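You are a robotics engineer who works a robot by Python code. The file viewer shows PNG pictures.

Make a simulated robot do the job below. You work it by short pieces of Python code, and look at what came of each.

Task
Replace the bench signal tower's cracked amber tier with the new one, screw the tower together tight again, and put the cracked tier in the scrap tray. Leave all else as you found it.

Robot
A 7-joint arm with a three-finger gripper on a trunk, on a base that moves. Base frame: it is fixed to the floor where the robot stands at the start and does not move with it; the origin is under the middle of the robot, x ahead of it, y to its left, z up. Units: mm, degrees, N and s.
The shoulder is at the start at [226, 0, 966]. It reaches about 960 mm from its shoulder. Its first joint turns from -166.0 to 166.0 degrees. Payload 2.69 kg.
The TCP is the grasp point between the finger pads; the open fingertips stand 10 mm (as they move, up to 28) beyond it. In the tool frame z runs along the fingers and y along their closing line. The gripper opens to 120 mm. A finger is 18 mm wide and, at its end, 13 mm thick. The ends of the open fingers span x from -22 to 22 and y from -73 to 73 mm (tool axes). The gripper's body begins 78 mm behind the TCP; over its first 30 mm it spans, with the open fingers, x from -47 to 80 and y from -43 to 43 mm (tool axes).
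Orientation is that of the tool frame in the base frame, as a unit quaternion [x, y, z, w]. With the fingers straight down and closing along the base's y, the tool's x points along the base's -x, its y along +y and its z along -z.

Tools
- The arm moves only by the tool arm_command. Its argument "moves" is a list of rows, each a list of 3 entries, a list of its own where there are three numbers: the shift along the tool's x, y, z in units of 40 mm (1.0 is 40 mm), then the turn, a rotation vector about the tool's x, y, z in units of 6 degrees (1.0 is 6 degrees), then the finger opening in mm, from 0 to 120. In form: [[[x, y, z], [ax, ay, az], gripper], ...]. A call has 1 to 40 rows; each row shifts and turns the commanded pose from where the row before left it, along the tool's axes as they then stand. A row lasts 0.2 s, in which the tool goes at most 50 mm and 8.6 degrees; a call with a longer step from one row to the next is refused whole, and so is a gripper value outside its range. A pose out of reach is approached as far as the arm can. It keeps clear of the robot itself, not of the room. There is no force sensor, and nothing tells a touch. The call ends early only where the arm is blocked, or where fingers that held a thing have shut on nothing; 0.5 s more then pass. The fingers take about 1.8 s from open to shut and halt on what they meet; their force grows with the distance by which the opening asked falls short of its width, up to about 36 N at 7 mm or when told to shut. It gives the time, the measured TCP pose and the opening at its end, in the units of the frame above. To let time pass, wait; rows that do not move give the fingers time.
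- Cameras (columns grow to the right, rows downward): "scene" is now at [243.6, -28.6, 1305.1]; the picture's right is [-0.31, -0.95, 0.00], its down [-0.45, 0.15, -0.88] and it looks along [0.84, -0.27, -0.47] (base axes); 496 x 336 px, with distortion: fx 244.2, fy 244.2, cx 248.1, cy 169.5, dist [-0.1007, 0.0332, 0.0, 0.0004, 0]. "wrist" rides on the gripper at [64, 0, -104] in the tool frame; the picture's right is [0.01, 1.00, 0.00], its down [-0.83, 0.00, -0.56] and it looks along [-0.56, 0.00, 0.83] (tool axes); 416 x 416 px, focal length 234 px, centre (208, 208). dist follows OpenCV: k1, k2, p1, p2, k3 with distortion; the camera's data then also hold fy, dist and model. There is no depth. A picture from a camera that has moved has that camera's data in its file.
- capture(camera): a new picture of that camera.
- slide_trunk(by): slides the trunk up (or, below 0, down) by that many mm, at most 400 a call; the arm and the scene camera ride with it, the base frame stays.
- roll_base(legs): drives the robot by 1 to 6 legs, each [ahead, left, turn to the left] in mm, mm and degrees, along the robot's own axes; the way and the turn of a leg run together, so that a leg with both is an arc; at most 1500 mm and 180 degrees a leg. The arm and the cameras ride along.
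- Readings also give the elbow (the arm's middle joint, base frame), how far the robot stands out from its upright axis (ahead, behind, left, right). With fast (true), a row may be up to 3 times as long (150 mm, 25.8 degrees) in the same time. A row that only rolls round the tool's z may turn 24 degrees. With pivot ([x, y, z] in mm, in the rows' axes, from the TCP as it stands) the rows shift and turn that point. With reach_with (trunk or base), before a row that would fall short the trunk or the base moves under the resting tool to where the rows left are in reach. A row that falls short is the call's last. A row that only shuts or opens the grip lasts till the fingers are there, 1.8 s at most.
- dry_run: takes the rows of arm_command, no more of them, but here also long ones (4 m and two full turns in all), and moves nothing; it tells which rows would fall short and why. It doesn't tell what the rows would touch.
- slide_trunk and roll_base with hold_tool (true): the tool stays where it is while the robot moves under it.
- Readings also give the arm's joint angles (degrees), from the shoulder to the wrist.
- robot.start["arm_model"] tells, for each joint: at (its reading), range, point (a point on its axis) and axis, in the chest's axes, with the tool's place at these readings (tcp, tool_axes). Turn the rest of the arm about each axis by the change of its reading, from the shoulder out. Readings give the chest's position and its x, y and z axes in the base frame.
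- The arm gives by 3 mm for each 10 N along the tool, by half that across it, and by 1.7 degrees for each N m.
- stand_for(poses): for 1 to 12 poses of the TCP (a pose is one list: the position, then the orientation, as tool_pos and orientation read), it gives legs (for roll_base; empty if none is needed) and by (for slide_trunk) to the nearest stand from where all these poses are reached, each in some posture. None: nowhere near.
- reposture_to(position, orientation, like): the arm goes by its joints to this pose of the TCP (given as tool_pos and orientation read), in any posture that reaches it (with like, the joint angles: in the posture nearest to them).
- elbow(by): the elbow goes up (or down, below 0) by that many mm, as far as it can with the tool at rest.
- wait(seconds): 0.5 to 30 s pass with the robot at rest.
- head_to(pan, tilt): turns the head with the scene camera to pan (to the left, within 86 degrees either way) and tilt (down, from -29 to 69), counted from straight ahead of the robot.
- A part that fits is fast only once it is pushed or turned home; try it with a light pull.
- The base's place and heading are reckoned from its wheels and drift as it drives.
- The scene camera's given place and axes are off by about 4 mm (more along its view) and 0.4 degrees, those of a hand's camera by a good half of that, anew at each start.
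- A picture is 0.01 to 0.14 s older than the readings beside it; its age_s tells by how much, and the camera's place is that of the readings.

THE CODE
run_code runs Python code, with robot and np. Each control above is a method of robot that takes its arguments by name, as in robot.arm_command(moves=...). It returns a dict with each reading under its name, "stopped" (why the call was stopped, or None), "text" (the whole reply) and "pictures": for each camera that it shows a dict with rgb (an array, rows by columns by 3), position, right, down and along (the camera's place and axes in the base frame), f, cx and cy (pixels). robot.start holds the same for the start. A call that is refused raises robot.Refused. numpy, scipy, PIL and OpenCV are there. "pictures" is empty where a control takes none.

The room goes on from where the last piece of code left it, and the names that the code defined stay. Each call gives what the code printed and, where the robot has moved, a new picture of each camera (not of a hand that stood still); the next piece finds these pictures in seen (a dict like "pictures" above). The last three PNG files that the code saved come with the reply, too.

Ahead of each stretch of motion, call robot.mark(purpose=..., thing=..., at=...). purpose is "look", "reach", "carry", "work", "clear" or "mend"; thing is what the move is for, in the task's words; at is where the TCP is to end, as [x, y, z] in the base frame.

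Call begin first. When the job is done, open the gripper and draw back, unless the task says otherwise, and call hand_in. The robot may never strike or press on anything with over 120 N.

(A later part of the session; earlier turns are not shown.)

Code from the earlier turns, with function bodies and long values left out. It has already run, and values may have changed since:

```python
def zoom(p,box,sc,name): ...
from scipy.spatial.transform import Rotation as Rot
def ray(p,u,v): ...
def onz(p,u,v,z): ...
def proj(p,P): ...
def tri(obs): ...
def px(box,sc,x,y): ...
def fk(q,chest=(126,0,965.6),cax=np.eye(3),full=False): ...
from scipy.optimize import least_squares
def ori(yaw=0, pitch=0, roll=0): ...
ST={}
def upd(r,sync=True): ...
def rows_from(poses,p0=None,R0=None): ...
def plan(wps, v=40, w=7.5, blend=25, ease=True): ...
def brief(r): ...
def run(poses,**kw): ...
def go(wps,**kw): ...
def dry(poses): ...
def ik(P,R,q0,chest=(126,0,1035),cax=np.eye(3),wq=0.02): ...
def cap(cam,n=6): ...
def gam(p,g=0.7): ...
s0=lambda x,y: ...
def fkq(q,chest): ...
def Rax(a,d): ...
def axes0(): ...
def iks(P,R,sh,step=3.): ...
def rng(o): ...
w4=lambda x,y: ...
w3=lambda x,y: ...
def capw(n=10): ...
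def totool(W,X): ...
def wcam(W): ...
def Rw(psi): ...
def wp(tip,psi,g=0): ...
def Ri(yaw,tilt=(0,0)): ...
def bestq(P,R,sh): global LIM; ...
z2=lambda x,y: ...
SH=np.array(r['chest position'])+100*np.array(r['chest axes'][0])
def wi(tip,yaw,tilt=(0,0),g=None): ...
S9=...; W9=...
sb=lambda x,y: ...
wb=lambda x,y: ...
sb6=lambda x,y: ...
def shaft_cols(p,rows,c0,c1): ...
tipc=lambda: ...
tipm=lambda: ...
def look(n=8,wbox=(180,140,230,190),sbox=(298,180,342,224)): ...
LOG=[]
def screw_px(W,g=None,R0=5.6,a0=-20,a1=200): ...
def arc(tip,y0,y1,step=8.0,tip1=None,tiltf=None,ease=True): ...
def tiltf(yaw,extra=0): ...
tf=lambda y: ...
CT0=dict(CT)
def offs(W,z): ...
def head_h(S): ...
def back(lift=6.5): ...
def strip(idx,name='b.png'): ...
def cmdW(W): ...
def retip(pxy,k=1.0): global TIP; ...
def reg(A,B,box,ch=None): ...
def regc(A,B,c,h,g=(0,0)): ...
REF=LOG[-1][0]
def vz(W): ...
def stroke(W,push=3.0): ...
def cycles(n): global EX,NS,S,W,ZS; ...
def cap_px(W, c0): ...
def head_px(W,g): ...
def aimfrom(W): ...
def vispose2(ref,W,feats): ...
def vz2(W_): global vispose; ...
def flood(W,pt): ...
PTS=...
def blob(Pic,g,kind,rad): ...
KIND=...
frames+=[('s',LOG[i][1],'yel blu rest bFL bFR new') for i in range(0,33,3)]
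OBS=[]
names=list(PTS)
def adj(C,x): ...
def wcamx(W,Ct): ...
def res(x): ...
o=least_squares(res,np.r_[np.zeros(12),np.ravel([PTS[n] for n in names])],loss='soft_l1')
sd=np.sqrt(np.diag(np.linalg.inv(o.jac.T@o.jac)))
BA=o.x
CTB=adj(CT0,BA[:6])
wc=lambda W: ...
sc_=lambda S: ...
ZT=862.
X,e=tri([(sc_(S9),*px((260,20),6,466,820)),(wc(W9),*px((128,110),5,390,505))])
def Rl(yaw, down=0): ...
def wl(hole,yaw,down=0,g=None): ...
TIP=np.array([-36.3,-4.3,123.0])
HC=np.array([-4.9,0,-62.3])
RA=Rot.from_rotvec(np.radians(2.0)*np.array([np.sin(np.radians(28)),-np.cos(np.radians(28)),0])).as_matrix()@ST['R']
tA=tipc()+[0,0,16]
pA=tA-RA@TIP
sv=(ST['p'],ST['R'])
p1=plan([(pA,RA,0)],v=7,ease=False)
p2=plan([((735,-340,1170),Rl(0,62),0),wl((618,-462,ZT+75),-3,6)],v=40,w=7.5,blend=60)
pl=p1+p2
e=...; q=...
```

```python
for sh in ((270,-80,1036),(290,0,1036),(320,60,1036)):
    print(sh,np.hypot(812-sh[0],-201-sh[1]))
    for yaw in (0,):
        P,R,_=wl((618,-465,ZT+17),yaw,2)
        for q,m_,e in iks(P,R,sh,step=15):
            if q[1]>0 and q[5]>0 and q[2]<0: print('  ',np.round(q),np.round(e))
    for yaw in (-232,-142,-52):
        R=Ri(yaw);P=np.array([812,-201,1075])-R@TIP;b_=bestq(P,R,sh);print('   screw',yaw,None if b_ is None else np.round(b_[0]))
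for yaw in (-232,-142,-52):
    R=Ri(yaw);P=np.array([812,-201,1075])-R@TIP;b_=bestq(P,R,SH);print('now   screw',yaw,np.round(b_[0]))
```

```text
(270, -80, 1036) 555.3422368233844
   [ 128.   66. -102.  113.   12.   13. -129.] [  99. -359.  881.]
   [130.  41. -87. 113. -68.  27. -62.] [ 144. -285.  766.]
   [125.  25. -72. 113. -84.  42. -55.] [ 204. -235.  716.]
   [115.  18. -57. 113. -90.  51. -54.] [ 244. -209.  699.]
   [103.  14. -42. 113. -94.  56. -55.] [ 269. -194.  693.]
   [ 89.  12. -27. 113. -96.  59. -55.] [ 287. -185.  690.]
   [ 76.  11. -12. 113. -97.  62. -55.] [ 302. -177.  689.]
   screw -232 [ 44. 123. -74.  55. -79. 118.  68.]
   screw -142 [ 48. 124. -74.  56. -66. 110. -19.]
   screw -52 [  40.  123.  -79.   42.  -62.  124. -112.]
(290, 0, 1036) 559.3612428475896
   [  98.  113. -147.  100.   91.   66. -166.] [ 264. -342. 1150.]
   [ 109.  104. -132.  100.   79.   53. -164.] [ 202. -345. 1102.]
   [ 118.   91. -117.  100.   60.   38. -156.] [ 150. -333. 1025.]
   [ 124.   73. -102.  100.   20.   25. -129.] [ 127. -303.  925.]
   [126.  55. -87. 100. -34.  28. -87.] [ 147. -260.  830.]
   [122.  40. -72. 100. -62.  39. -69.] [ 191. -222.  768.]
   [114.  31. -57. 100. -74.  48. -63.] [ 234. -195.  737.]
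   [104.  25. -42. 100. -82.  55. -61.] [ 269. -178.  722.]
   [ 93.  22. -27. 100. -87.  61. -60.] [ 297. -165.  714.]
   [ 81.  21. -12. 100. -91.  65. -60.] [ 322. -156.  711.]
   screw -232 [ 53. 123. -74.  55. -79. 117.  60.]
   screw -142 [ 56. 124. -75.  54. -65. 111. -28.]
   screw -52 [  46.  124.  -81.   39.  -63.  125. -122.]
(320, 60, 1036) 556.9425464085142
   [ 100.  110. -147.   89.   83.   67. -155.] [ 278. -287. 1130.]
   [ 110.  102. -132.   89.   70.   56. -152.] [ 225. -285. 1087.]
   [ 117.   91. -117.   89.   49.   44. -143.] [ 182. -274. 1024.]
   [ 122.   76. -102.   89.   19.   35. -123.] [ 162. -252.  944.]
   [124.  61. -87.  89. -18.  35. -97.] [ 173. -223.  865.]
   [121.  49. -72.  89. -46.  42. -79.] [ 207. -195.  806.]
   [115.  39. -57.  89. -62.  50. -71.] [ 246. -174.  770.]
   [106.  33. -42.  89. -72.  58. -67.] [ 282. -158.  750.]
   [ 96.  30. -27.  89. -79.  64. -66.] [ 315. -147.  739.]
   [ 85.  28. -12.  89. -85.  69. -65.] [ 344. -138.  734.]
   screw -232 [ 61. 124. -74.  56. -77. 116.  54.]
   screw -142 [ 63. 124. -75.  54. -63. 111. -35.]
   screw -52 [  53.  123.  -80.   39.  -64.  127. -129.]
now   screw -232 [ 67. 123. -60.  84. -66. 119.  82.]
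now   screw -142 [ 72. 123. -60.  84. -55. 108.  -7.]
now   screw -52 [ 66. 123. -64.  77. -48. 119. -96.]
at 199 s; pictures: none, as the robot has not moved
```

```python
CH=np.array(ST['r']['chest position'])
Pend,Rend,_=wl((618,-464,ZT+80),-2,6)
def jpath(q0,q1,n,P0,R0,P1,R1):
    fs=[fk(q0+(q1-q0)*u,CH) for u in np.linspace(0,1,n+1)]
    out=[]
    for u,(P,R) in zip(np.linspace(0,1,n+1),fs):
        out.append((P+(1-u)*(P0-fs[0][0])+u*(P1-fs[-1][0]),R,None))
    out[-1]=(P1,R1,None);return out[1:]
qA,_=ik(pA,RA,ST['r']['joint angles'],chest=CH)
for j3 in (-39,-24,-9):
    q1=[x[0] for x in iks(Pend,Rend,CH+[100,0,0]) if abs(x[0][2]-j3)<1 and x[0][5]>0 and x[0][1]>0][0]
    wps=jpath(qA,q1,6,pA,RA,Pend,Rend)
    ST['p'],ST['R']=pA,RA
    p2=plan(wps,v=40,w=7.5,blend=30)
    ST['p'],ST['R']=sv
    print(j3,np.round(q1),len(p2));dry(p1+p2)
    for P,Q,g in wps: print('   ',np.round(P),np.round(P+Q@TIP),np.round(Q[:,2],2))
```

```text
-39 [117.  15. -39. 126. -92.  71. -41.] 20
would fall short: row 17 (row 17: the arm would meet the robot's body; short by 7.0 mm and 3.0 degrees; another posture of the arm reaches the last pose; with reach_with the robot looks for a place from which the rows are in reach)
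    [ 800. -263. 1136.] [ 834. -248. 1013.] [ 0.19  0.39 -0.9 ]
    [ 797. -316. 1073.] [ 847. -284.  959.] [ 0.38  0.51 -0.77]
    [ 785. -358. 1024.] [ 856. -318.  925.] [ 0.61  0.53 -0.59]
    [ 763. -396.  989.] [ 857. -357.  911.] [ 0.81  0.45 -0.37]
    [ 729. -433.  966.] [ 843. -409.  913.] [ 0.96  0.24 -0.14]
    [ 680. -468.  951.] [ 805. -471.  922.] [ 1.   -0.06  0.06]
-24 [103.  13. -24. 126. -94.  74. -41.] 20
would fall short: row 18 (row 18: the arm would meet the robot's body; short by 21.0 mm and 7.0 degrees; another posture of the arm reaches the last pose; with reach_with the robot looks for a place from which the rows are in reach)
    [ 802. -247. 1149.] [ 839. -230. 1027.] [ 0.21  0.4  -0.89]
    [ 805. -292. 1100.] [ 860. -257.  989.] [ 0.4   0.54 -0.74]
    [ 797. -336. 1060.] [ 874. -292.  967.] [ 0.62  0.57 -0.54]
    [ 775. -382. 1026.] [ 874. -340.  956.] [ 0.82  0.48 -0.31]
    [ 736. -428.  992.] [ 853. -403.  944.] [ 0.96  0.26 -0.09]
    [ 680. -468.  951.] [ 805. -471.  922.] [ 1.   -0.06  0.06]
-9 [ 90.  12.  -9. 126. -96.  78. -41.] 20
would fall short: row 19 (row 19: the arm would meet the robot's body; short by 10.0 mm and 3.0 degrees; another posture of the arm reaches the last pose; with reach_with the robot looks for a place from which the rows are in reach)
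    [ 804. -231. 1163.] [ 844. -212. 1042.] [ 0.22  0.42 -0.88]
    [ 810. -268. 1128.] [ 870. -229. 1021.] [ 0.42  0.57 -0.71]
    [ 805. -313. 1097.] [ 887. -264. 1012.] [ 0.63  0.61 -0.48]
    [ 784. -367. 1063.] [ 887. -322. 1002.] [ 0.83  0.51 -0.23]
    [ 743. -423. 1015.] [ 861. -396.  975.] [ 0.96  0.27 -0.03]
    [ 680. -468.  951.] [ 805. -471.  922.] [ 1.   -0.06  0.06]
at 199 s; pictures: scene, wrist
```

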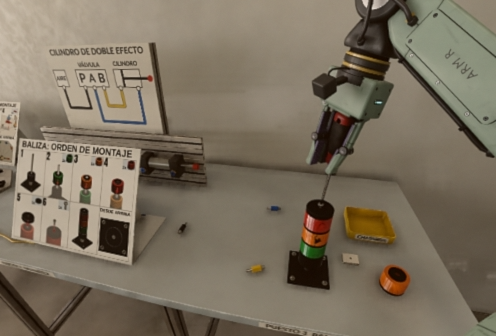

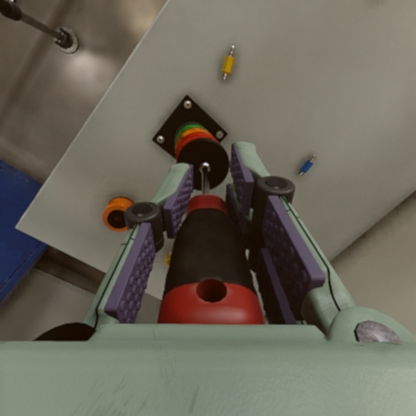

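```python
RB=Ri(-80,(5,-10));tB=np.array([812,-290,1085.]);pB=tB-RB@TIP
ST['p'],ST['R']=pA,RA
p2=plan([(pB,RB,0)],v=35,w=7.5)
ST['p'],ST['R']=sv
dry(p1+p2)
q=ST['r']['joint angles']
for P,Q,g in p1+p2: q,e=ik(P,Q,q,chest=CH)
qB=q
Pend,Rend,_=wl((618,-464,ZT+85),-2,5)
q1=[x[0] for x in iks(Pend,Rend,CH+[100,0,0]) if abs(x[0][2]+21)<1 and x[0][5]>0 and x[0][1]>0][0]
print(np.round(qB),np.round(q1))
for u in np.linspace(0,1,9):
    P,Q,pts=fkq(qB+(q1-qB)*u,CH);print(np.round(P),'tip',np.round(P+Q@TIP),'elbow',np.round(pts[3]),'wrist',np.round(pts[5]))
```

```text
every row is in reach
[ 80. 116. -55.  79. -53. 113. -80.] [101.  13. -21. 126. -94.  74. -41.]
[ 789. -286. 1211.] tip [ 812. -290. 1085.] elbow [ 470. -387. 1211.] wrist [ 750. -345. 1436.]
[ 796. -314. 1164.] tip [ 830. -303. 1041.] elbow [ 458. -420. 1138.] wrist [ 733. -401. 1374.]
[ 799. -337. 1124.] tip [ 847. -312. 1008.] elbow [ 443. -437. 1061.] wrist [ 705. -447. 1310.]
[ 797. -358. 1090.] tip [ 860. -322.  985.] elbow [ 425. -436.  982.] wrist [ 669. -481. 1246.]
[ 789. -379. 1062.] tip [ 869. -337.  972.] elbow [ 407. -417.  906.] wrist [ 627. -502. 1181.]
[ 774. -402. 1038.] tip [ 871. -360.  964.] elbow [ 392. -382.  836.] wrist [ 581. -511. 1116.]
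[ 751. -425. 1014.] tip [ 862. -392.  958.] elbow [ 382. -331.  775.] wrist [ 534. -507. 1052.]
[ 720. -449.  987.] tip [ 841. -431.  948.] elbow [ 377. -268.  727.] wrist [ 488. -487.  992.]
[ 680. -468.  957.] tip [ 805. -471.  931.] elbow [ 380. -196.  693.] wrist [ 445. -454.  938.]
at 199 s; pictures: scene, wrist
```

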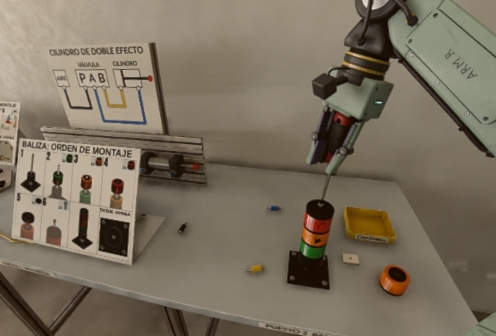

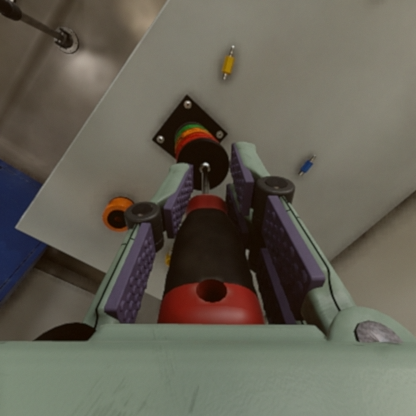

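```python
robot.mark(purpose="carry",thing="screwdriver to the bench's front edge, to free the hand",at=[678,-468,893])
r=run(p1+p2)
W,S=look(sbox=(296,170,376,250))
```

```text
t 200.6 pos [787.3, -285.6, 1208.4] q [0.632, 0.76, 0.15, -0.017] grip 28.9 J [79.8, 113.8, -52.6, 79.8, -55.4, 114.3, -78.0] elbow [475.4, -385.8, 1201.4] trunk [-613.0, 0.0] stopped None
  err [-1.3  0.2 -2.7] [-0.17  0.07 -0.37]
tip meas [ 810.57 -290.27 1082.3 ] cmd [ 812. -290. 1085.]
at 201 s; pictures: scene, wrist, a.png
```

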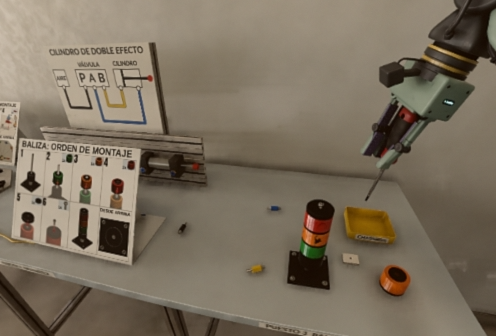

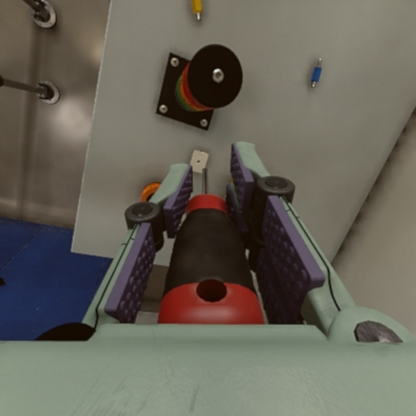

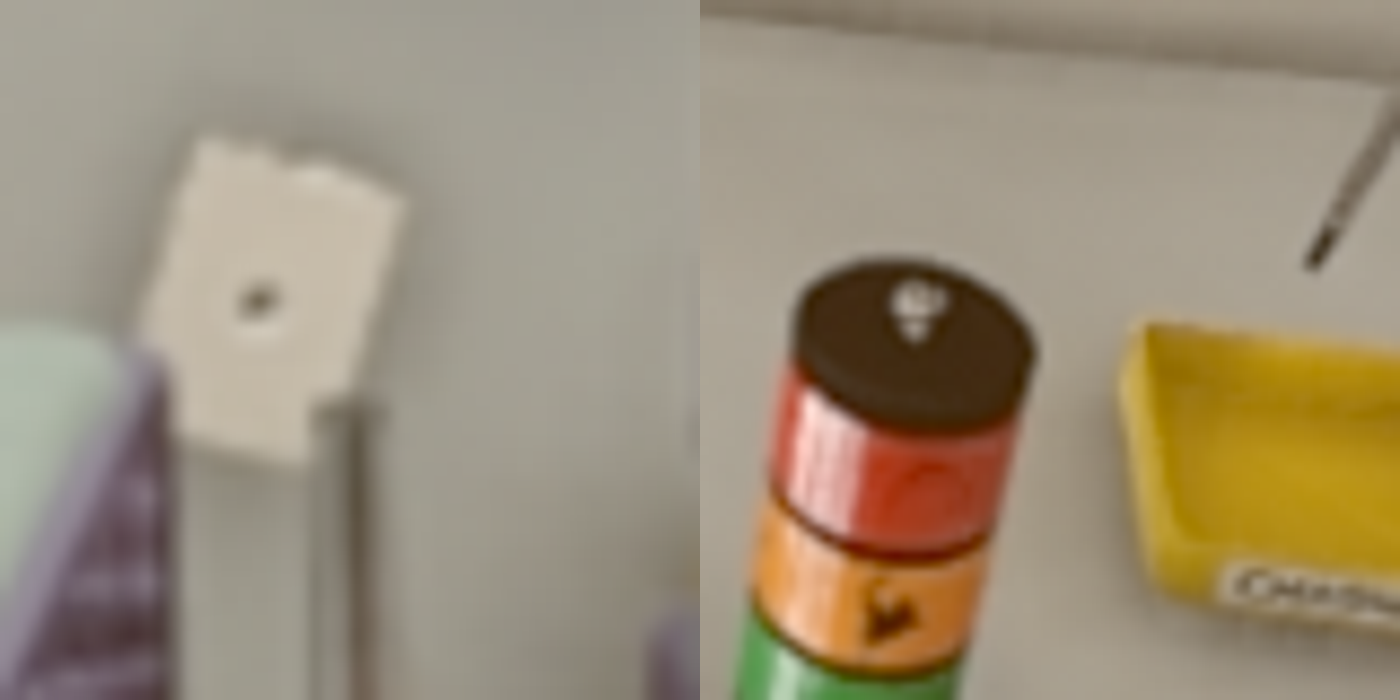

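```python
quat=lambda R:list(map(float,Rot.from_matrix(R).as_quat()))
fl=lambda v:list(map(float,v))
try:
    r=upd(robot.reposture_to(position=fl(Pend),orientation=quat(Rend),like=fl(q1)));brief(r)
    print(ST['mp']-Pend,np.degrees(Rot.from_matrix(ST['mR']@Rend.T).as_rotvec()))
    W,S=look(sbox=(376,216,496,336))
    zoom(gam(W),(0,0,416,416),3,'b.png')
except robot.Refused as e: print('refused',e)
```

```text
refused it found no way there; nothing moved
at 201 s; pictures: scene, wrist
```

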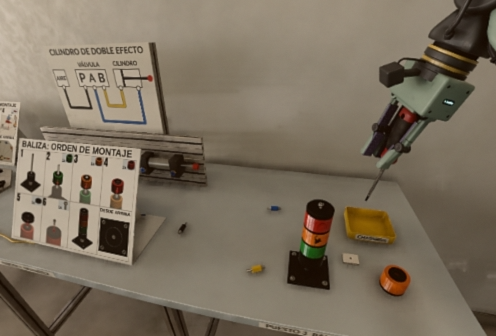

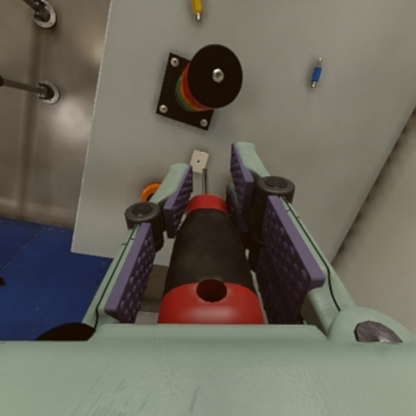

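```python
B0=np.array(ST['r']['robot x, y, heading']);print(B0)
def seen_from(shxy,head):
    # map a world pose to the present frame as if the shoulder stood at shxy with that heading
    Rz=Rax([0,0,1],-head);s1=np.array([*shxy,0.]);s0=np.array([SH[0],SH[1],0])
    return lambda w:(s0+Rz@(np.array(w[0],float)-s1),Rz@w[1],w[2])
for shxy,head in [((390,-80),-30),((330,-60),0),((330,-60),-20),((330,20),0),((330,20),-20),((290,-20),0),((290,-20),-20),((330,20),-35)]:
    T=seen_from(shxy,head)
    pl=plan([T(wl((690,-400,ZT+260),0,50)),T(wl((618,-464,ZT+85),-2,5)),T(wl((618,-464,ZT+12),-2,2))],v=48,w=8.4,blend=50)
    print(shxy,head,len(pl),robot.dry_run(moves=rows_from(pl))['text'][:170])
```

```text
[164.6 -82.6   0.4]
(390, -80) -30 17 would fall short: row 16, 17 (row 16: the arm would meet the robot's body; short by 20.0 mm and 1.0 degrees; another posture of the arm reaches the last pose; with reach_
(330, -60) 0 20 would fall short: row 15 (row 15: the arm would meet the robot's body; short by 26.0 mm and 7.0 degrees; another posture of the arm reaches the last pose; with reach_with
(330, -60) -20 18 would fall short: row 18 (row 18: the arm would meet the robot's body; short by 6.0 mm and 0.0 degrees; another posture of the arm reaches the last pose; with reach_with 
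(330, 20) 0 20 would fall short: row 17 (row 17: the arm would meet the robot's body; short by 28.0 mm and 8.0 degrees; another posture of the arm reaches the last pose; with reach_with
(330, 20) -20 18 every row is in reach
(290, -20) 0 20 would fall short: row 17 (row 17: the arm would meet the robot's body; short by 28.0 mm and 8.0 degrees; another posture of the arm reaches the last pose; with reach_with
(290, -20) -20 18 every row is in reach
(330, 20) -35 17 every row is in reach
at 201 s; pictures: scene, wrist
```

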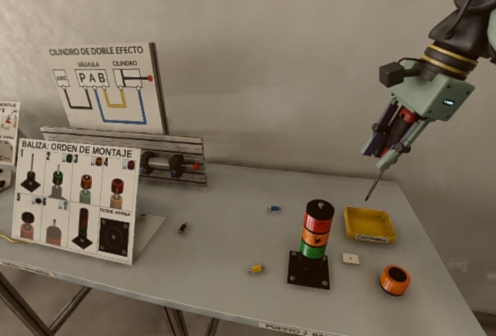

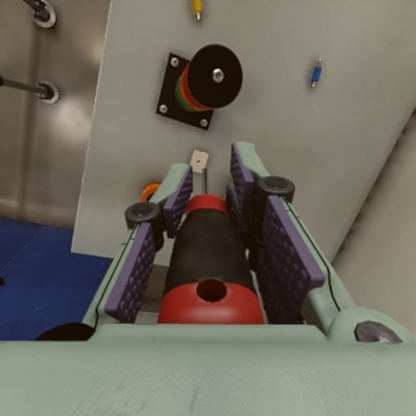

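```python
for shxy,head in [((340,-50),-35),((355,-70),-40),((330,-30),-28),((380,-70),-45)]:
    T=seen_from(shxy,head)
    pl=plan([T(wl((690,-400,ZT+260),0,50)),T(wl((618,-464,ZT+85),-2,5)),T(wl((618,-464,ZT+5),-2,2)),T(wl((590,-464,ZT+5),-2,2))],v=48,w=8.4,blend=50)
    print(shxy,head,len(pl),robot.dry_run(moves=rows_from(pl))['text'][:120])
    for ex in (3,4,5,6):
        pl=[T(wi([812,-201,1075],y,tiltf(y,ex))) for y in list(range(-80,-55,8))+list(range(-56,-237,-10))]
        t=robot.dry_run(moves=rows_from(pl))['text'][:60];print('    ',ex,t)
        if 'every' in t: break
```

```text
(340, -50) -35 18 every row is in reach
     3 every row is in reach
(355, -70) -40 17 every row is in reach
     3 every row is in reach
(330, -30) -28 18 every row is in reach
     3 every row is in reach
(380, -70) -45 17 every row is in reach
     3 every row is in reach
at 201 s; pictures: scene, wrist
```

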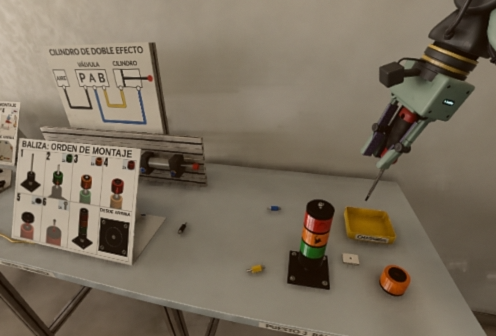

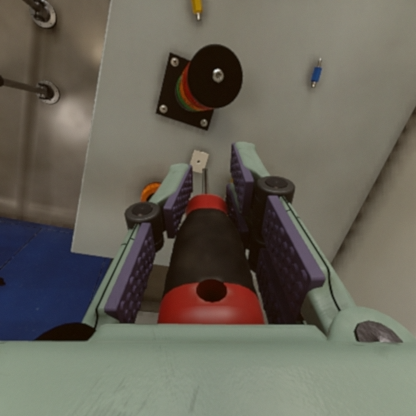

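```python
Wpre=W
r=upd(robot.roll_base(legs=[[-36,157,-38]],hold_tool=True));print(r['text'])
W,S=look()
CH=np.array(r['chest position']);CAX=np.array(r['chest axes']);SH=CH+100*CAX[0]
zoom(gam(W),(0,0,416,416),3,'b.png')
```

```text
clock: 206.4
tool_pos: [784.1, -289.9, 1208.9]
orientation: [0.634, 0.758, 0.152, -0.016]
grip_width: 28.9
joint angles: [40.1, 118.7, -61.1, 71.9, -53.2, 110.9, -85.5]
elbow: [450.2, -360.3, 1232.1]
trunk travel left (down, up): [-613.0, 0.0]
robot x, y, heading: [176.1, 74.1, -37.9]
stands out: [758.0, 306.0, 306.0, 306.0]
chest position: [278.5, -2.7, 1035.9]
chest axes: [[0.7881, -0.6155, 0.0002], [0.6155, 0.7881, 0.0], [-0.0001, 0.0001, 1.0]]
head pan, tilt: [3.0, 30.0]
tip meas [ 807.77 -294.42 1082.87] cmd [ 807.77 -294.42 1082.87]
at 206 s; pictures: scene, wrist, a.png, b.png
```

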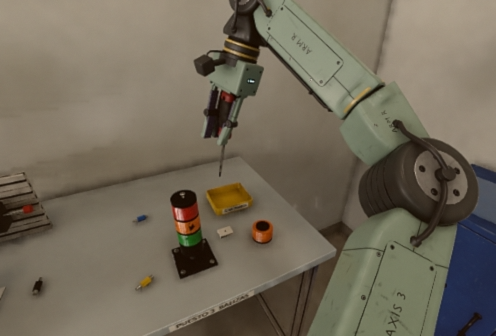

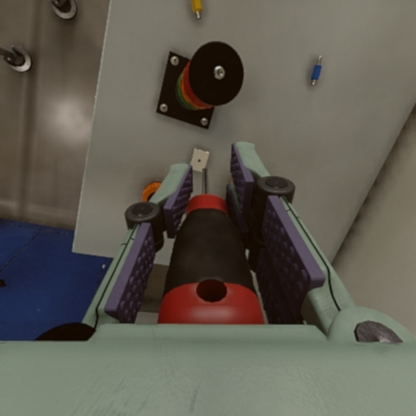

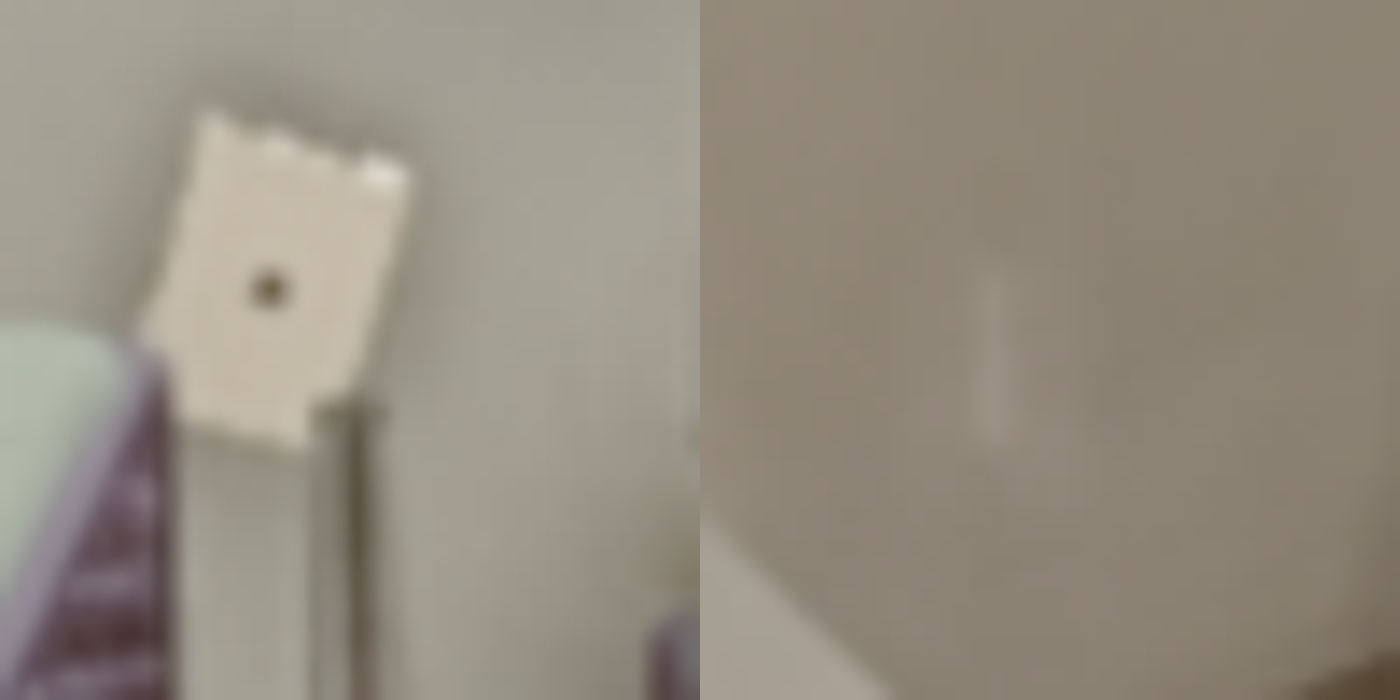

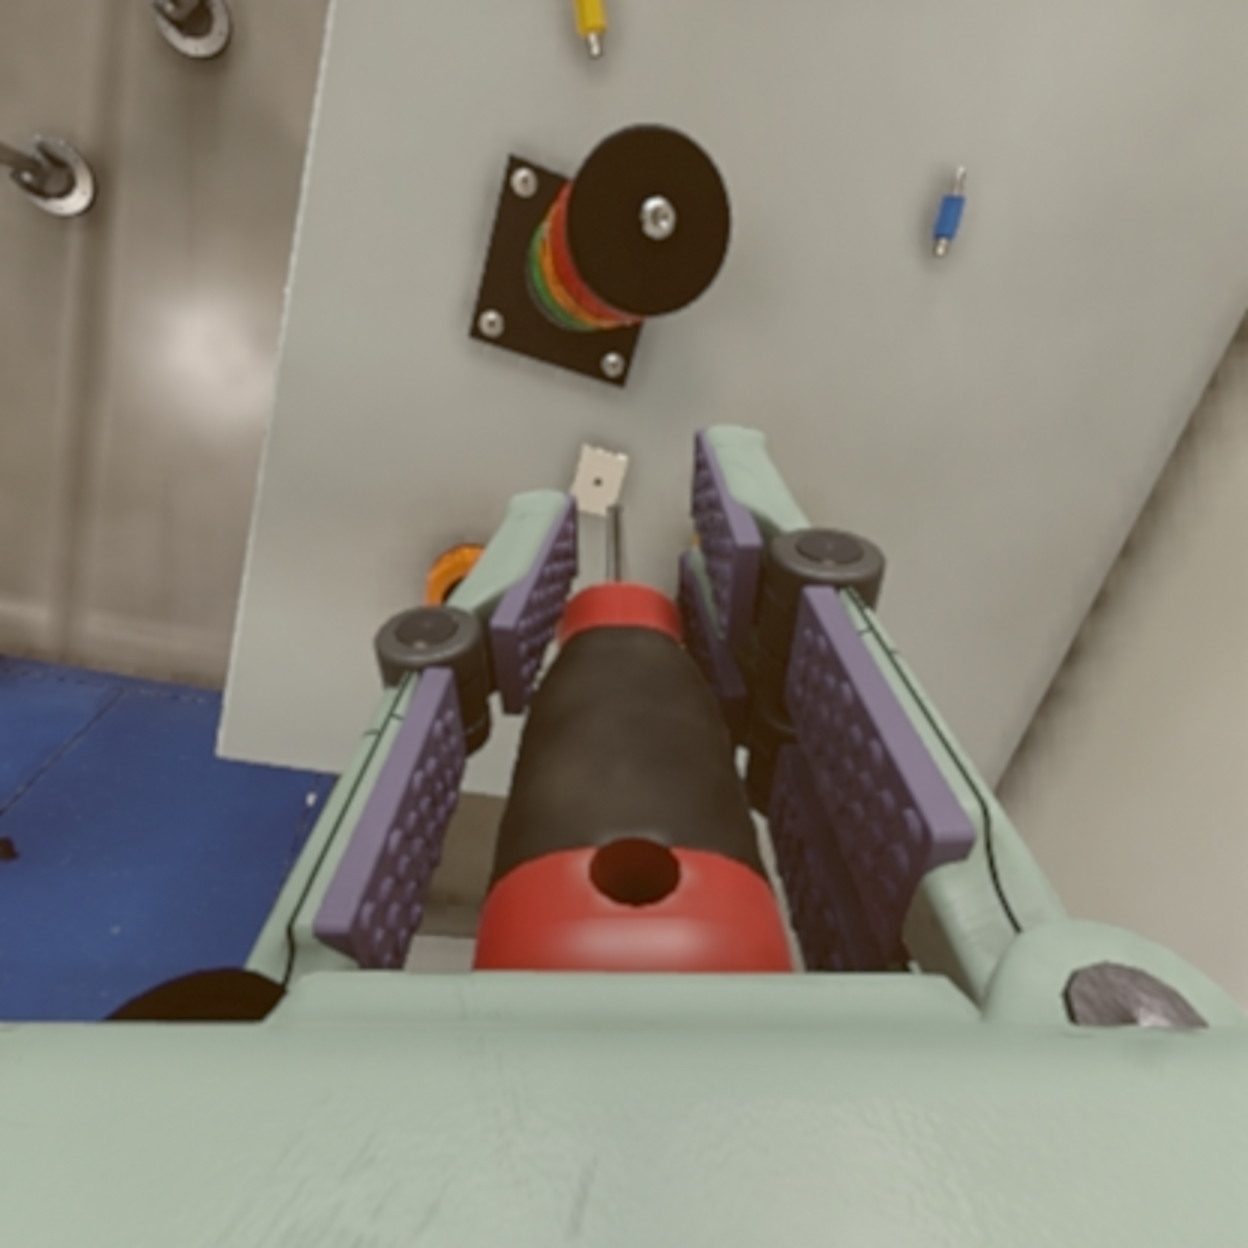

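```python
WN,SN=W,S
print('corner',tri([(wc(W),*px((0,0),3,217,754)),(sc_(S),335,251)]))
print('rest',tri([(wc(W),*px((0,0),3,597.5,482)),(sc_(S),224.5,231)]))
print('screw',tri([(wc(W),*px((0,0),3,659,217)),(sc_(S),182.5,195)]))
print('edge',onz(wc(W),*px((0,0),3,329,2),ZT),onz(wc(W),*px((0,0),3,217,754),ZT))
pl=plan([wl((690,-400,ZT+260),0,50),wl((614,-466,ZT+62),-3,3)],v=40,w=7.5,blend=60)
d=dry(pl)
q=ST['r']['joint angles']
for P,Q,g in pl[1::2]:
    q,e=ik(P,Q,q,chest=CH,cax=CAX);pts=fk(q,CH,CAX,full=True)[2];print(np.round(P),np.round(P+Q@TIP),np.round(q),np.round(pts[3]),np.round(pts[5]))
```

```text
corner (array([ 613.45, -533.38,  857.56]), [array([ 0.3, -0.7]), array([ 0.5, -0.3])])
rest (array([ 844.99, -318.47,  868.79]), [array([ 0.1, -0.2]), array([ 0.2, -0. ])])
screw (array([ 812.88, -202.92, 1064.55]), [array([-0.3,  0.5]), array([-0.2, -0. ])])
edge [ 676.88 -101.58  862.  ] [ 614.11 -532.38  862.  ]
every row is in reach
[ 779. -302. 1195.] [ 807. -302. 1070.] [ 46. 116. -60.  77. -52. 105. -76.] [ 422. -375. 1209.] [ 721. -369. 1413.]
[ 773. -319. 1177.] [ 807. -313. 1054.] [ 53. 113. -59.  84. -52.  96. -65.] [ 383. -390. 1191.] [ 689. -390. 1385.]
[ 767. -335. 1159.] [ 808. -326. 1038.] [ 59. 109. -59.  91. -53.  88. -53.] [ 344. -399. 1173.] [ 656. -404. 1355.]
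[ 760. -351. 1141.] [ 809. -341. 1023.] [ 66. 107. -60.  98. -54.  79. -41.] [ 306. -401. 1158.] [ 626. -410. 1325.]
[ 754. -368. 1123.] [ 811. -358. 1008.] [ 72. 105. -62. 105. -57.  70. -29.] [ 270. -397. 1148.] [ 600. -411. 1295.]
[ 747. -384. 1105.] [ 811. -377.  994.] [ 78. 105. -64. 111. -62.  61. -14.] [ 238. -388. 1145.] [ 578. -406. 1267.]
[ 739. -401. 1082.] [ 809. -399.  974.] [ 83. 106. -68. 117. -68.  52.   1.] [ 209. -374. 1149.] [ 560. -398. 1235.]
[ 722. -422. 1042.] [ 815. -422.  954.] [ 91.  94. -74. 125. -78.  38.  -0.] [ 161. -366. 1072.] [ 511. -413. 1147.]
[ 701. -443.  995.] [ 814. -446.  934.] [ 97.  77. -82. 127. -82.  27. -15.] [ 132. -336.  958.] [ 471. -430. 1043.]
[ 680. -465.  948.] [ 805. -470.  918.] [103.  50. -85. 123. -72.  31. -45.] [ 162. -265.  807.] [ 446. -448.  936.]
at 206 s; pictures: scene, wrist
```

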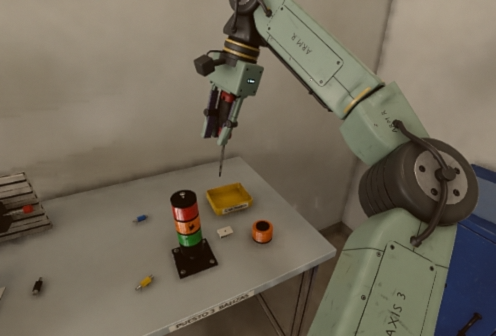

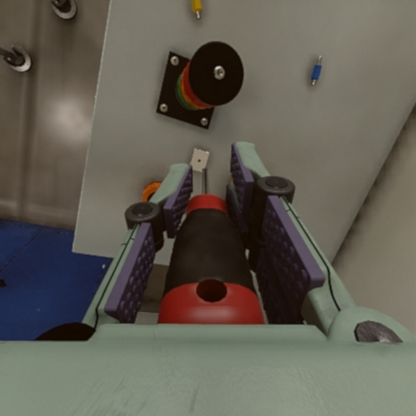

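```python
pl=plan([wl((690,-400,ZT+260),0,50),wl((614,-466,ZT+55),-3,2)],v=30,w=7.5,blend=50)
r=run(pl)
W,S=look(sbox=(260,200,380,320))
zoom(gam(W),(0,0,416,416),3,'b.png')
```

```text
t 211.1 pos [676.1, -472.3, 929.2] q [0.659, -0.025, 0.751, 0.026] grip 28.9 J [105.0, 43.2, -85.7, 119.7, -66.4, 33.3, -56.6] elbow [179.5, -243.3, 776.0] trunk [-613.0, 0.0] stopped None
  err [ 1.2 -1.7 -0.9] [0.02 0.15 0.19]
tip meas [ 802.76 -477.07  909.19] cmd [ 801.62 -475.83  910.44]
at 211 s; pictures: scene, wrist, a.png, b.png
```

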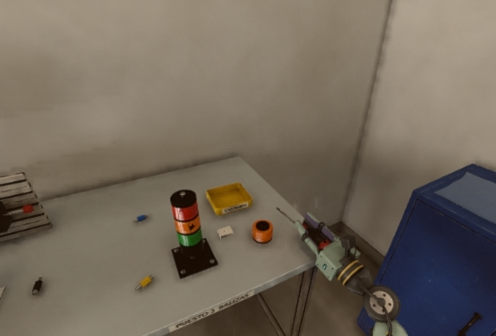

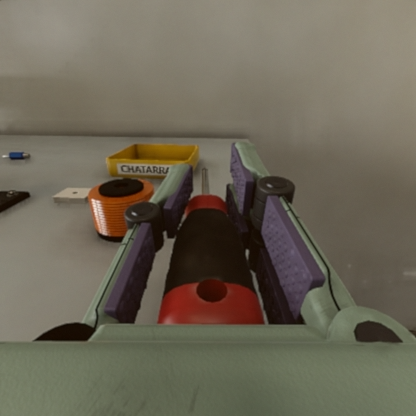

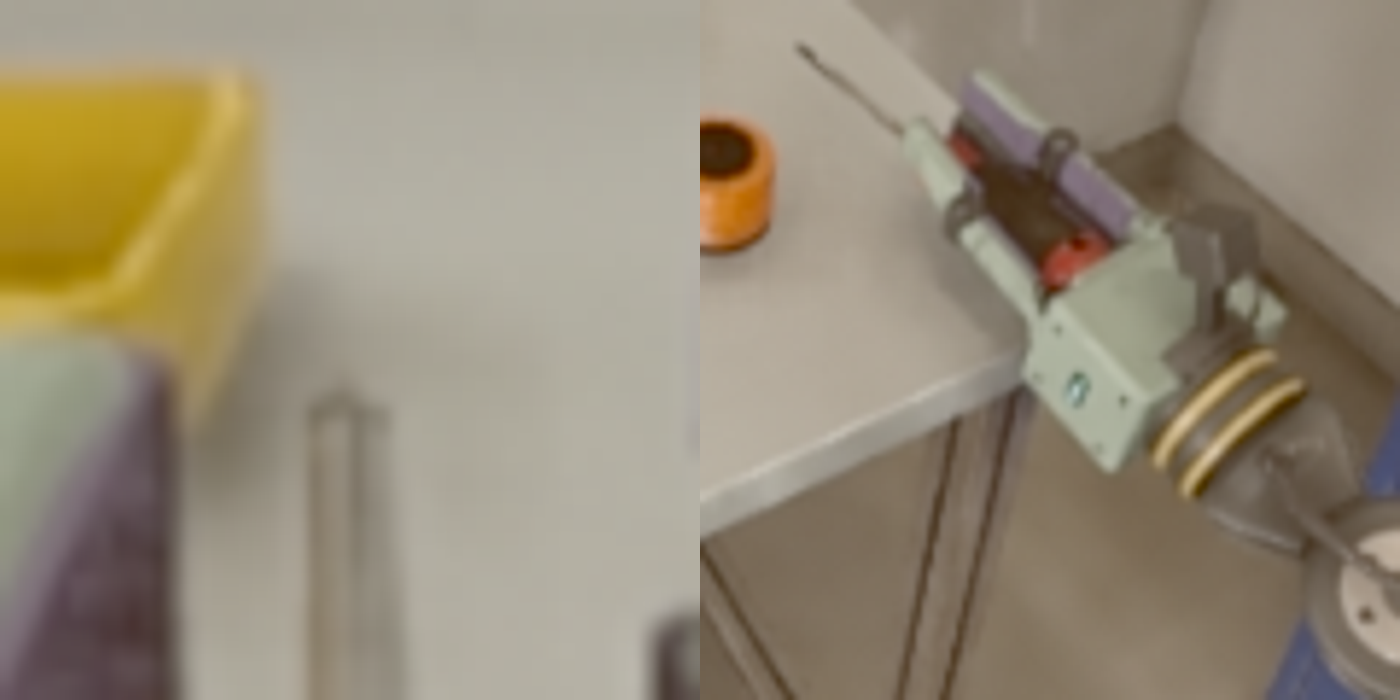

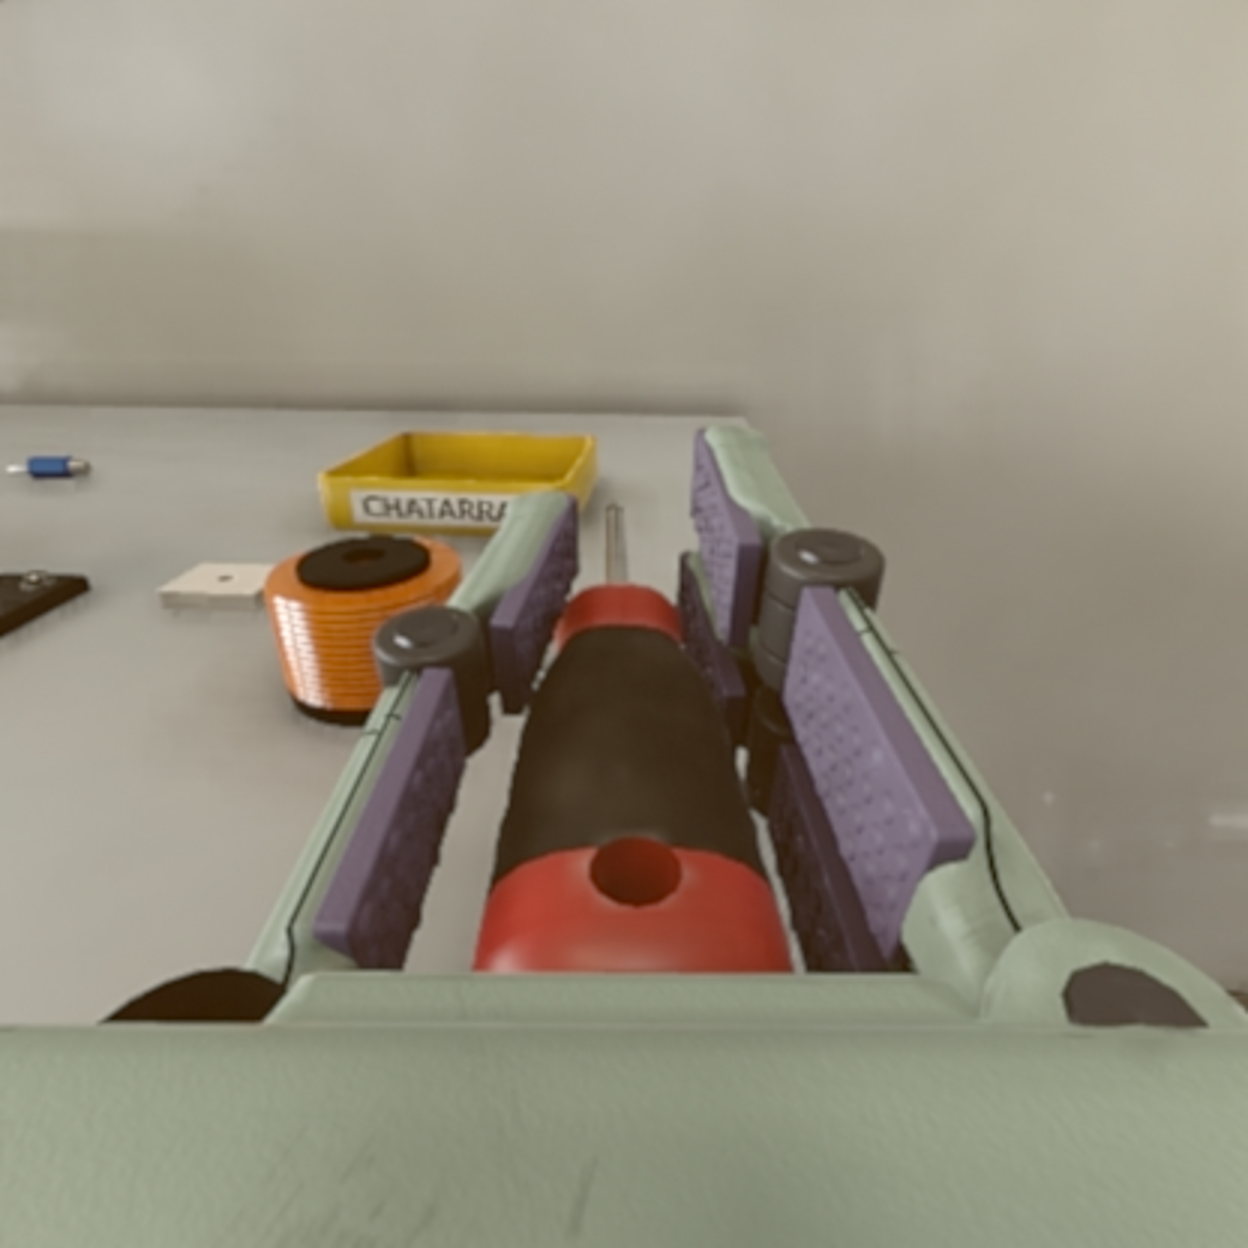

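```python
WL,SL=W,S
l3=lambda x,y:(wc(WL),*px((0,0),3,x,y));n3=lambda x,y:(wc(WN),*px((0,0),3,x,y))
print('rest',tri([l3(225,578),n3(597.5,482)]))
print('bolt',tri([l3(35,577),n3(612,364)]))
print('plate corner top',tri([l3(86,576),n3(624,386)]),'bottom',tri([l3(89,589),n3(623,385)]))
print('blue',tri([l3(48,467),n3(949,217)]))
print('new',tri([l3(363,556),(sc_(SL),261.7,225)]))
print('back corner',tri([l3(744,417),(sc_(SL),238,156.5)]))
print('tip',totool(WL,tri([(wc(WL),204.3,167.3),(sc_(SL),*px((260,200),700/120,95,44))])[0]))
zoom(gam(WL),(45,130,205,250),8,'a.png')
```

```text
rest (array([ 845.12, -319.07,  867.03]), [array([ 0.1, -0. ]), array([-0., -0.])])
bolt (array([ 843.23, -246.52,  870.12]), [array([-0.3,  0.1]), array([0.1, 0.1])])
plate corner top (array([ 853.81, -258.25,  865.78]), [array([-0.5,  0.1]), array([0.1, 0.2])]) bottom (array([ 854.22, -257.58,  859.79]), [array([-0.2,  0.1]), array([0.1, 0.1])])
blue (array([1045.16, -125.05,  867.44]), [array([ 0.5, -0.1]), array([-0.1, -0.4])])
new (array([ 774.04, -398.82,  902.28]), [array([ 0.4, -0.7]), array([-0.1,  0.3])])
back corner (array([1247.44, -627.13,  856.95]), [array([-0.6,  0.6]), array([ 0.3, -0.4])])
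tip [-38.27  -3.31 127.3 ]
at 211 s; pictures: a.png
```

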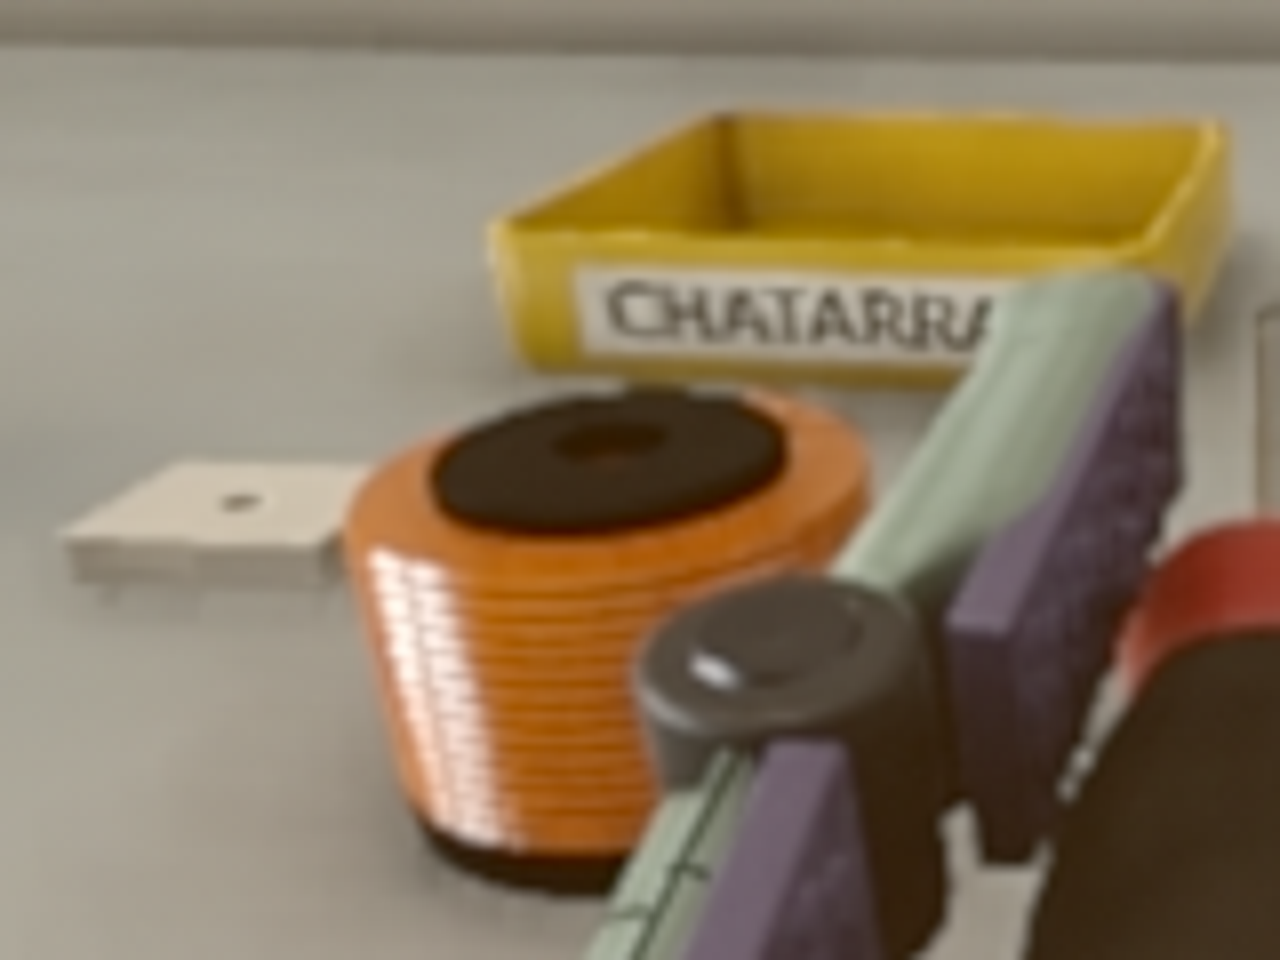

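```python
ZT=860.
r=go([wl((611,-461,ZT+16.5),-3,1.5)],v=14)
if not r['stopped']:
    LAY=(ST['mp'].copy(),ST['mR'].copy())
    robot.mark(purpose="clear",thing="screwdriver",at=[680,-460,980])
    r=run([(ST['p'],ST['R'],g) for g in (24,30,36,46)])
W,S=look(sbox=(250,205,370,325))
zoom(gam(W),(0,0,416,416),3,'b.png')
```

```text
t 212.3 pos [672.9, -464.9, 891.3] q [0.656, -0.025, 0.754, 0.029] grip 28.9 J [110.1, 37.3, -90.4, 118.2, -65.8, 36.8, -64.0] elbow [189.0, -211.4, 747.0] trunk [-613.0, 0.0] stopped None
  err [1.1 0.7 1.2] [-0.19  0.18 -0.07]
t 213.9 pos [672.9, -464.8, 891.3] q [0.655, -0.026, 0.755, 0.027] grip 46.3 J [110.1, 37.3, -90.4, 118.2, -65.7, 36.8, -63.9] elbow [189.0, -211.4, 747.0] trunk [-613.0, 0.0] stopped None
  err [1.1 0.8 1.2] [0.04 0.01 0.03]
tip meas [ 799.76 -469.93  872.72] cmd [ 798.67 -470.84  871.58]
at 214 s; pictures: scene, wrist, a.png, b.png
```

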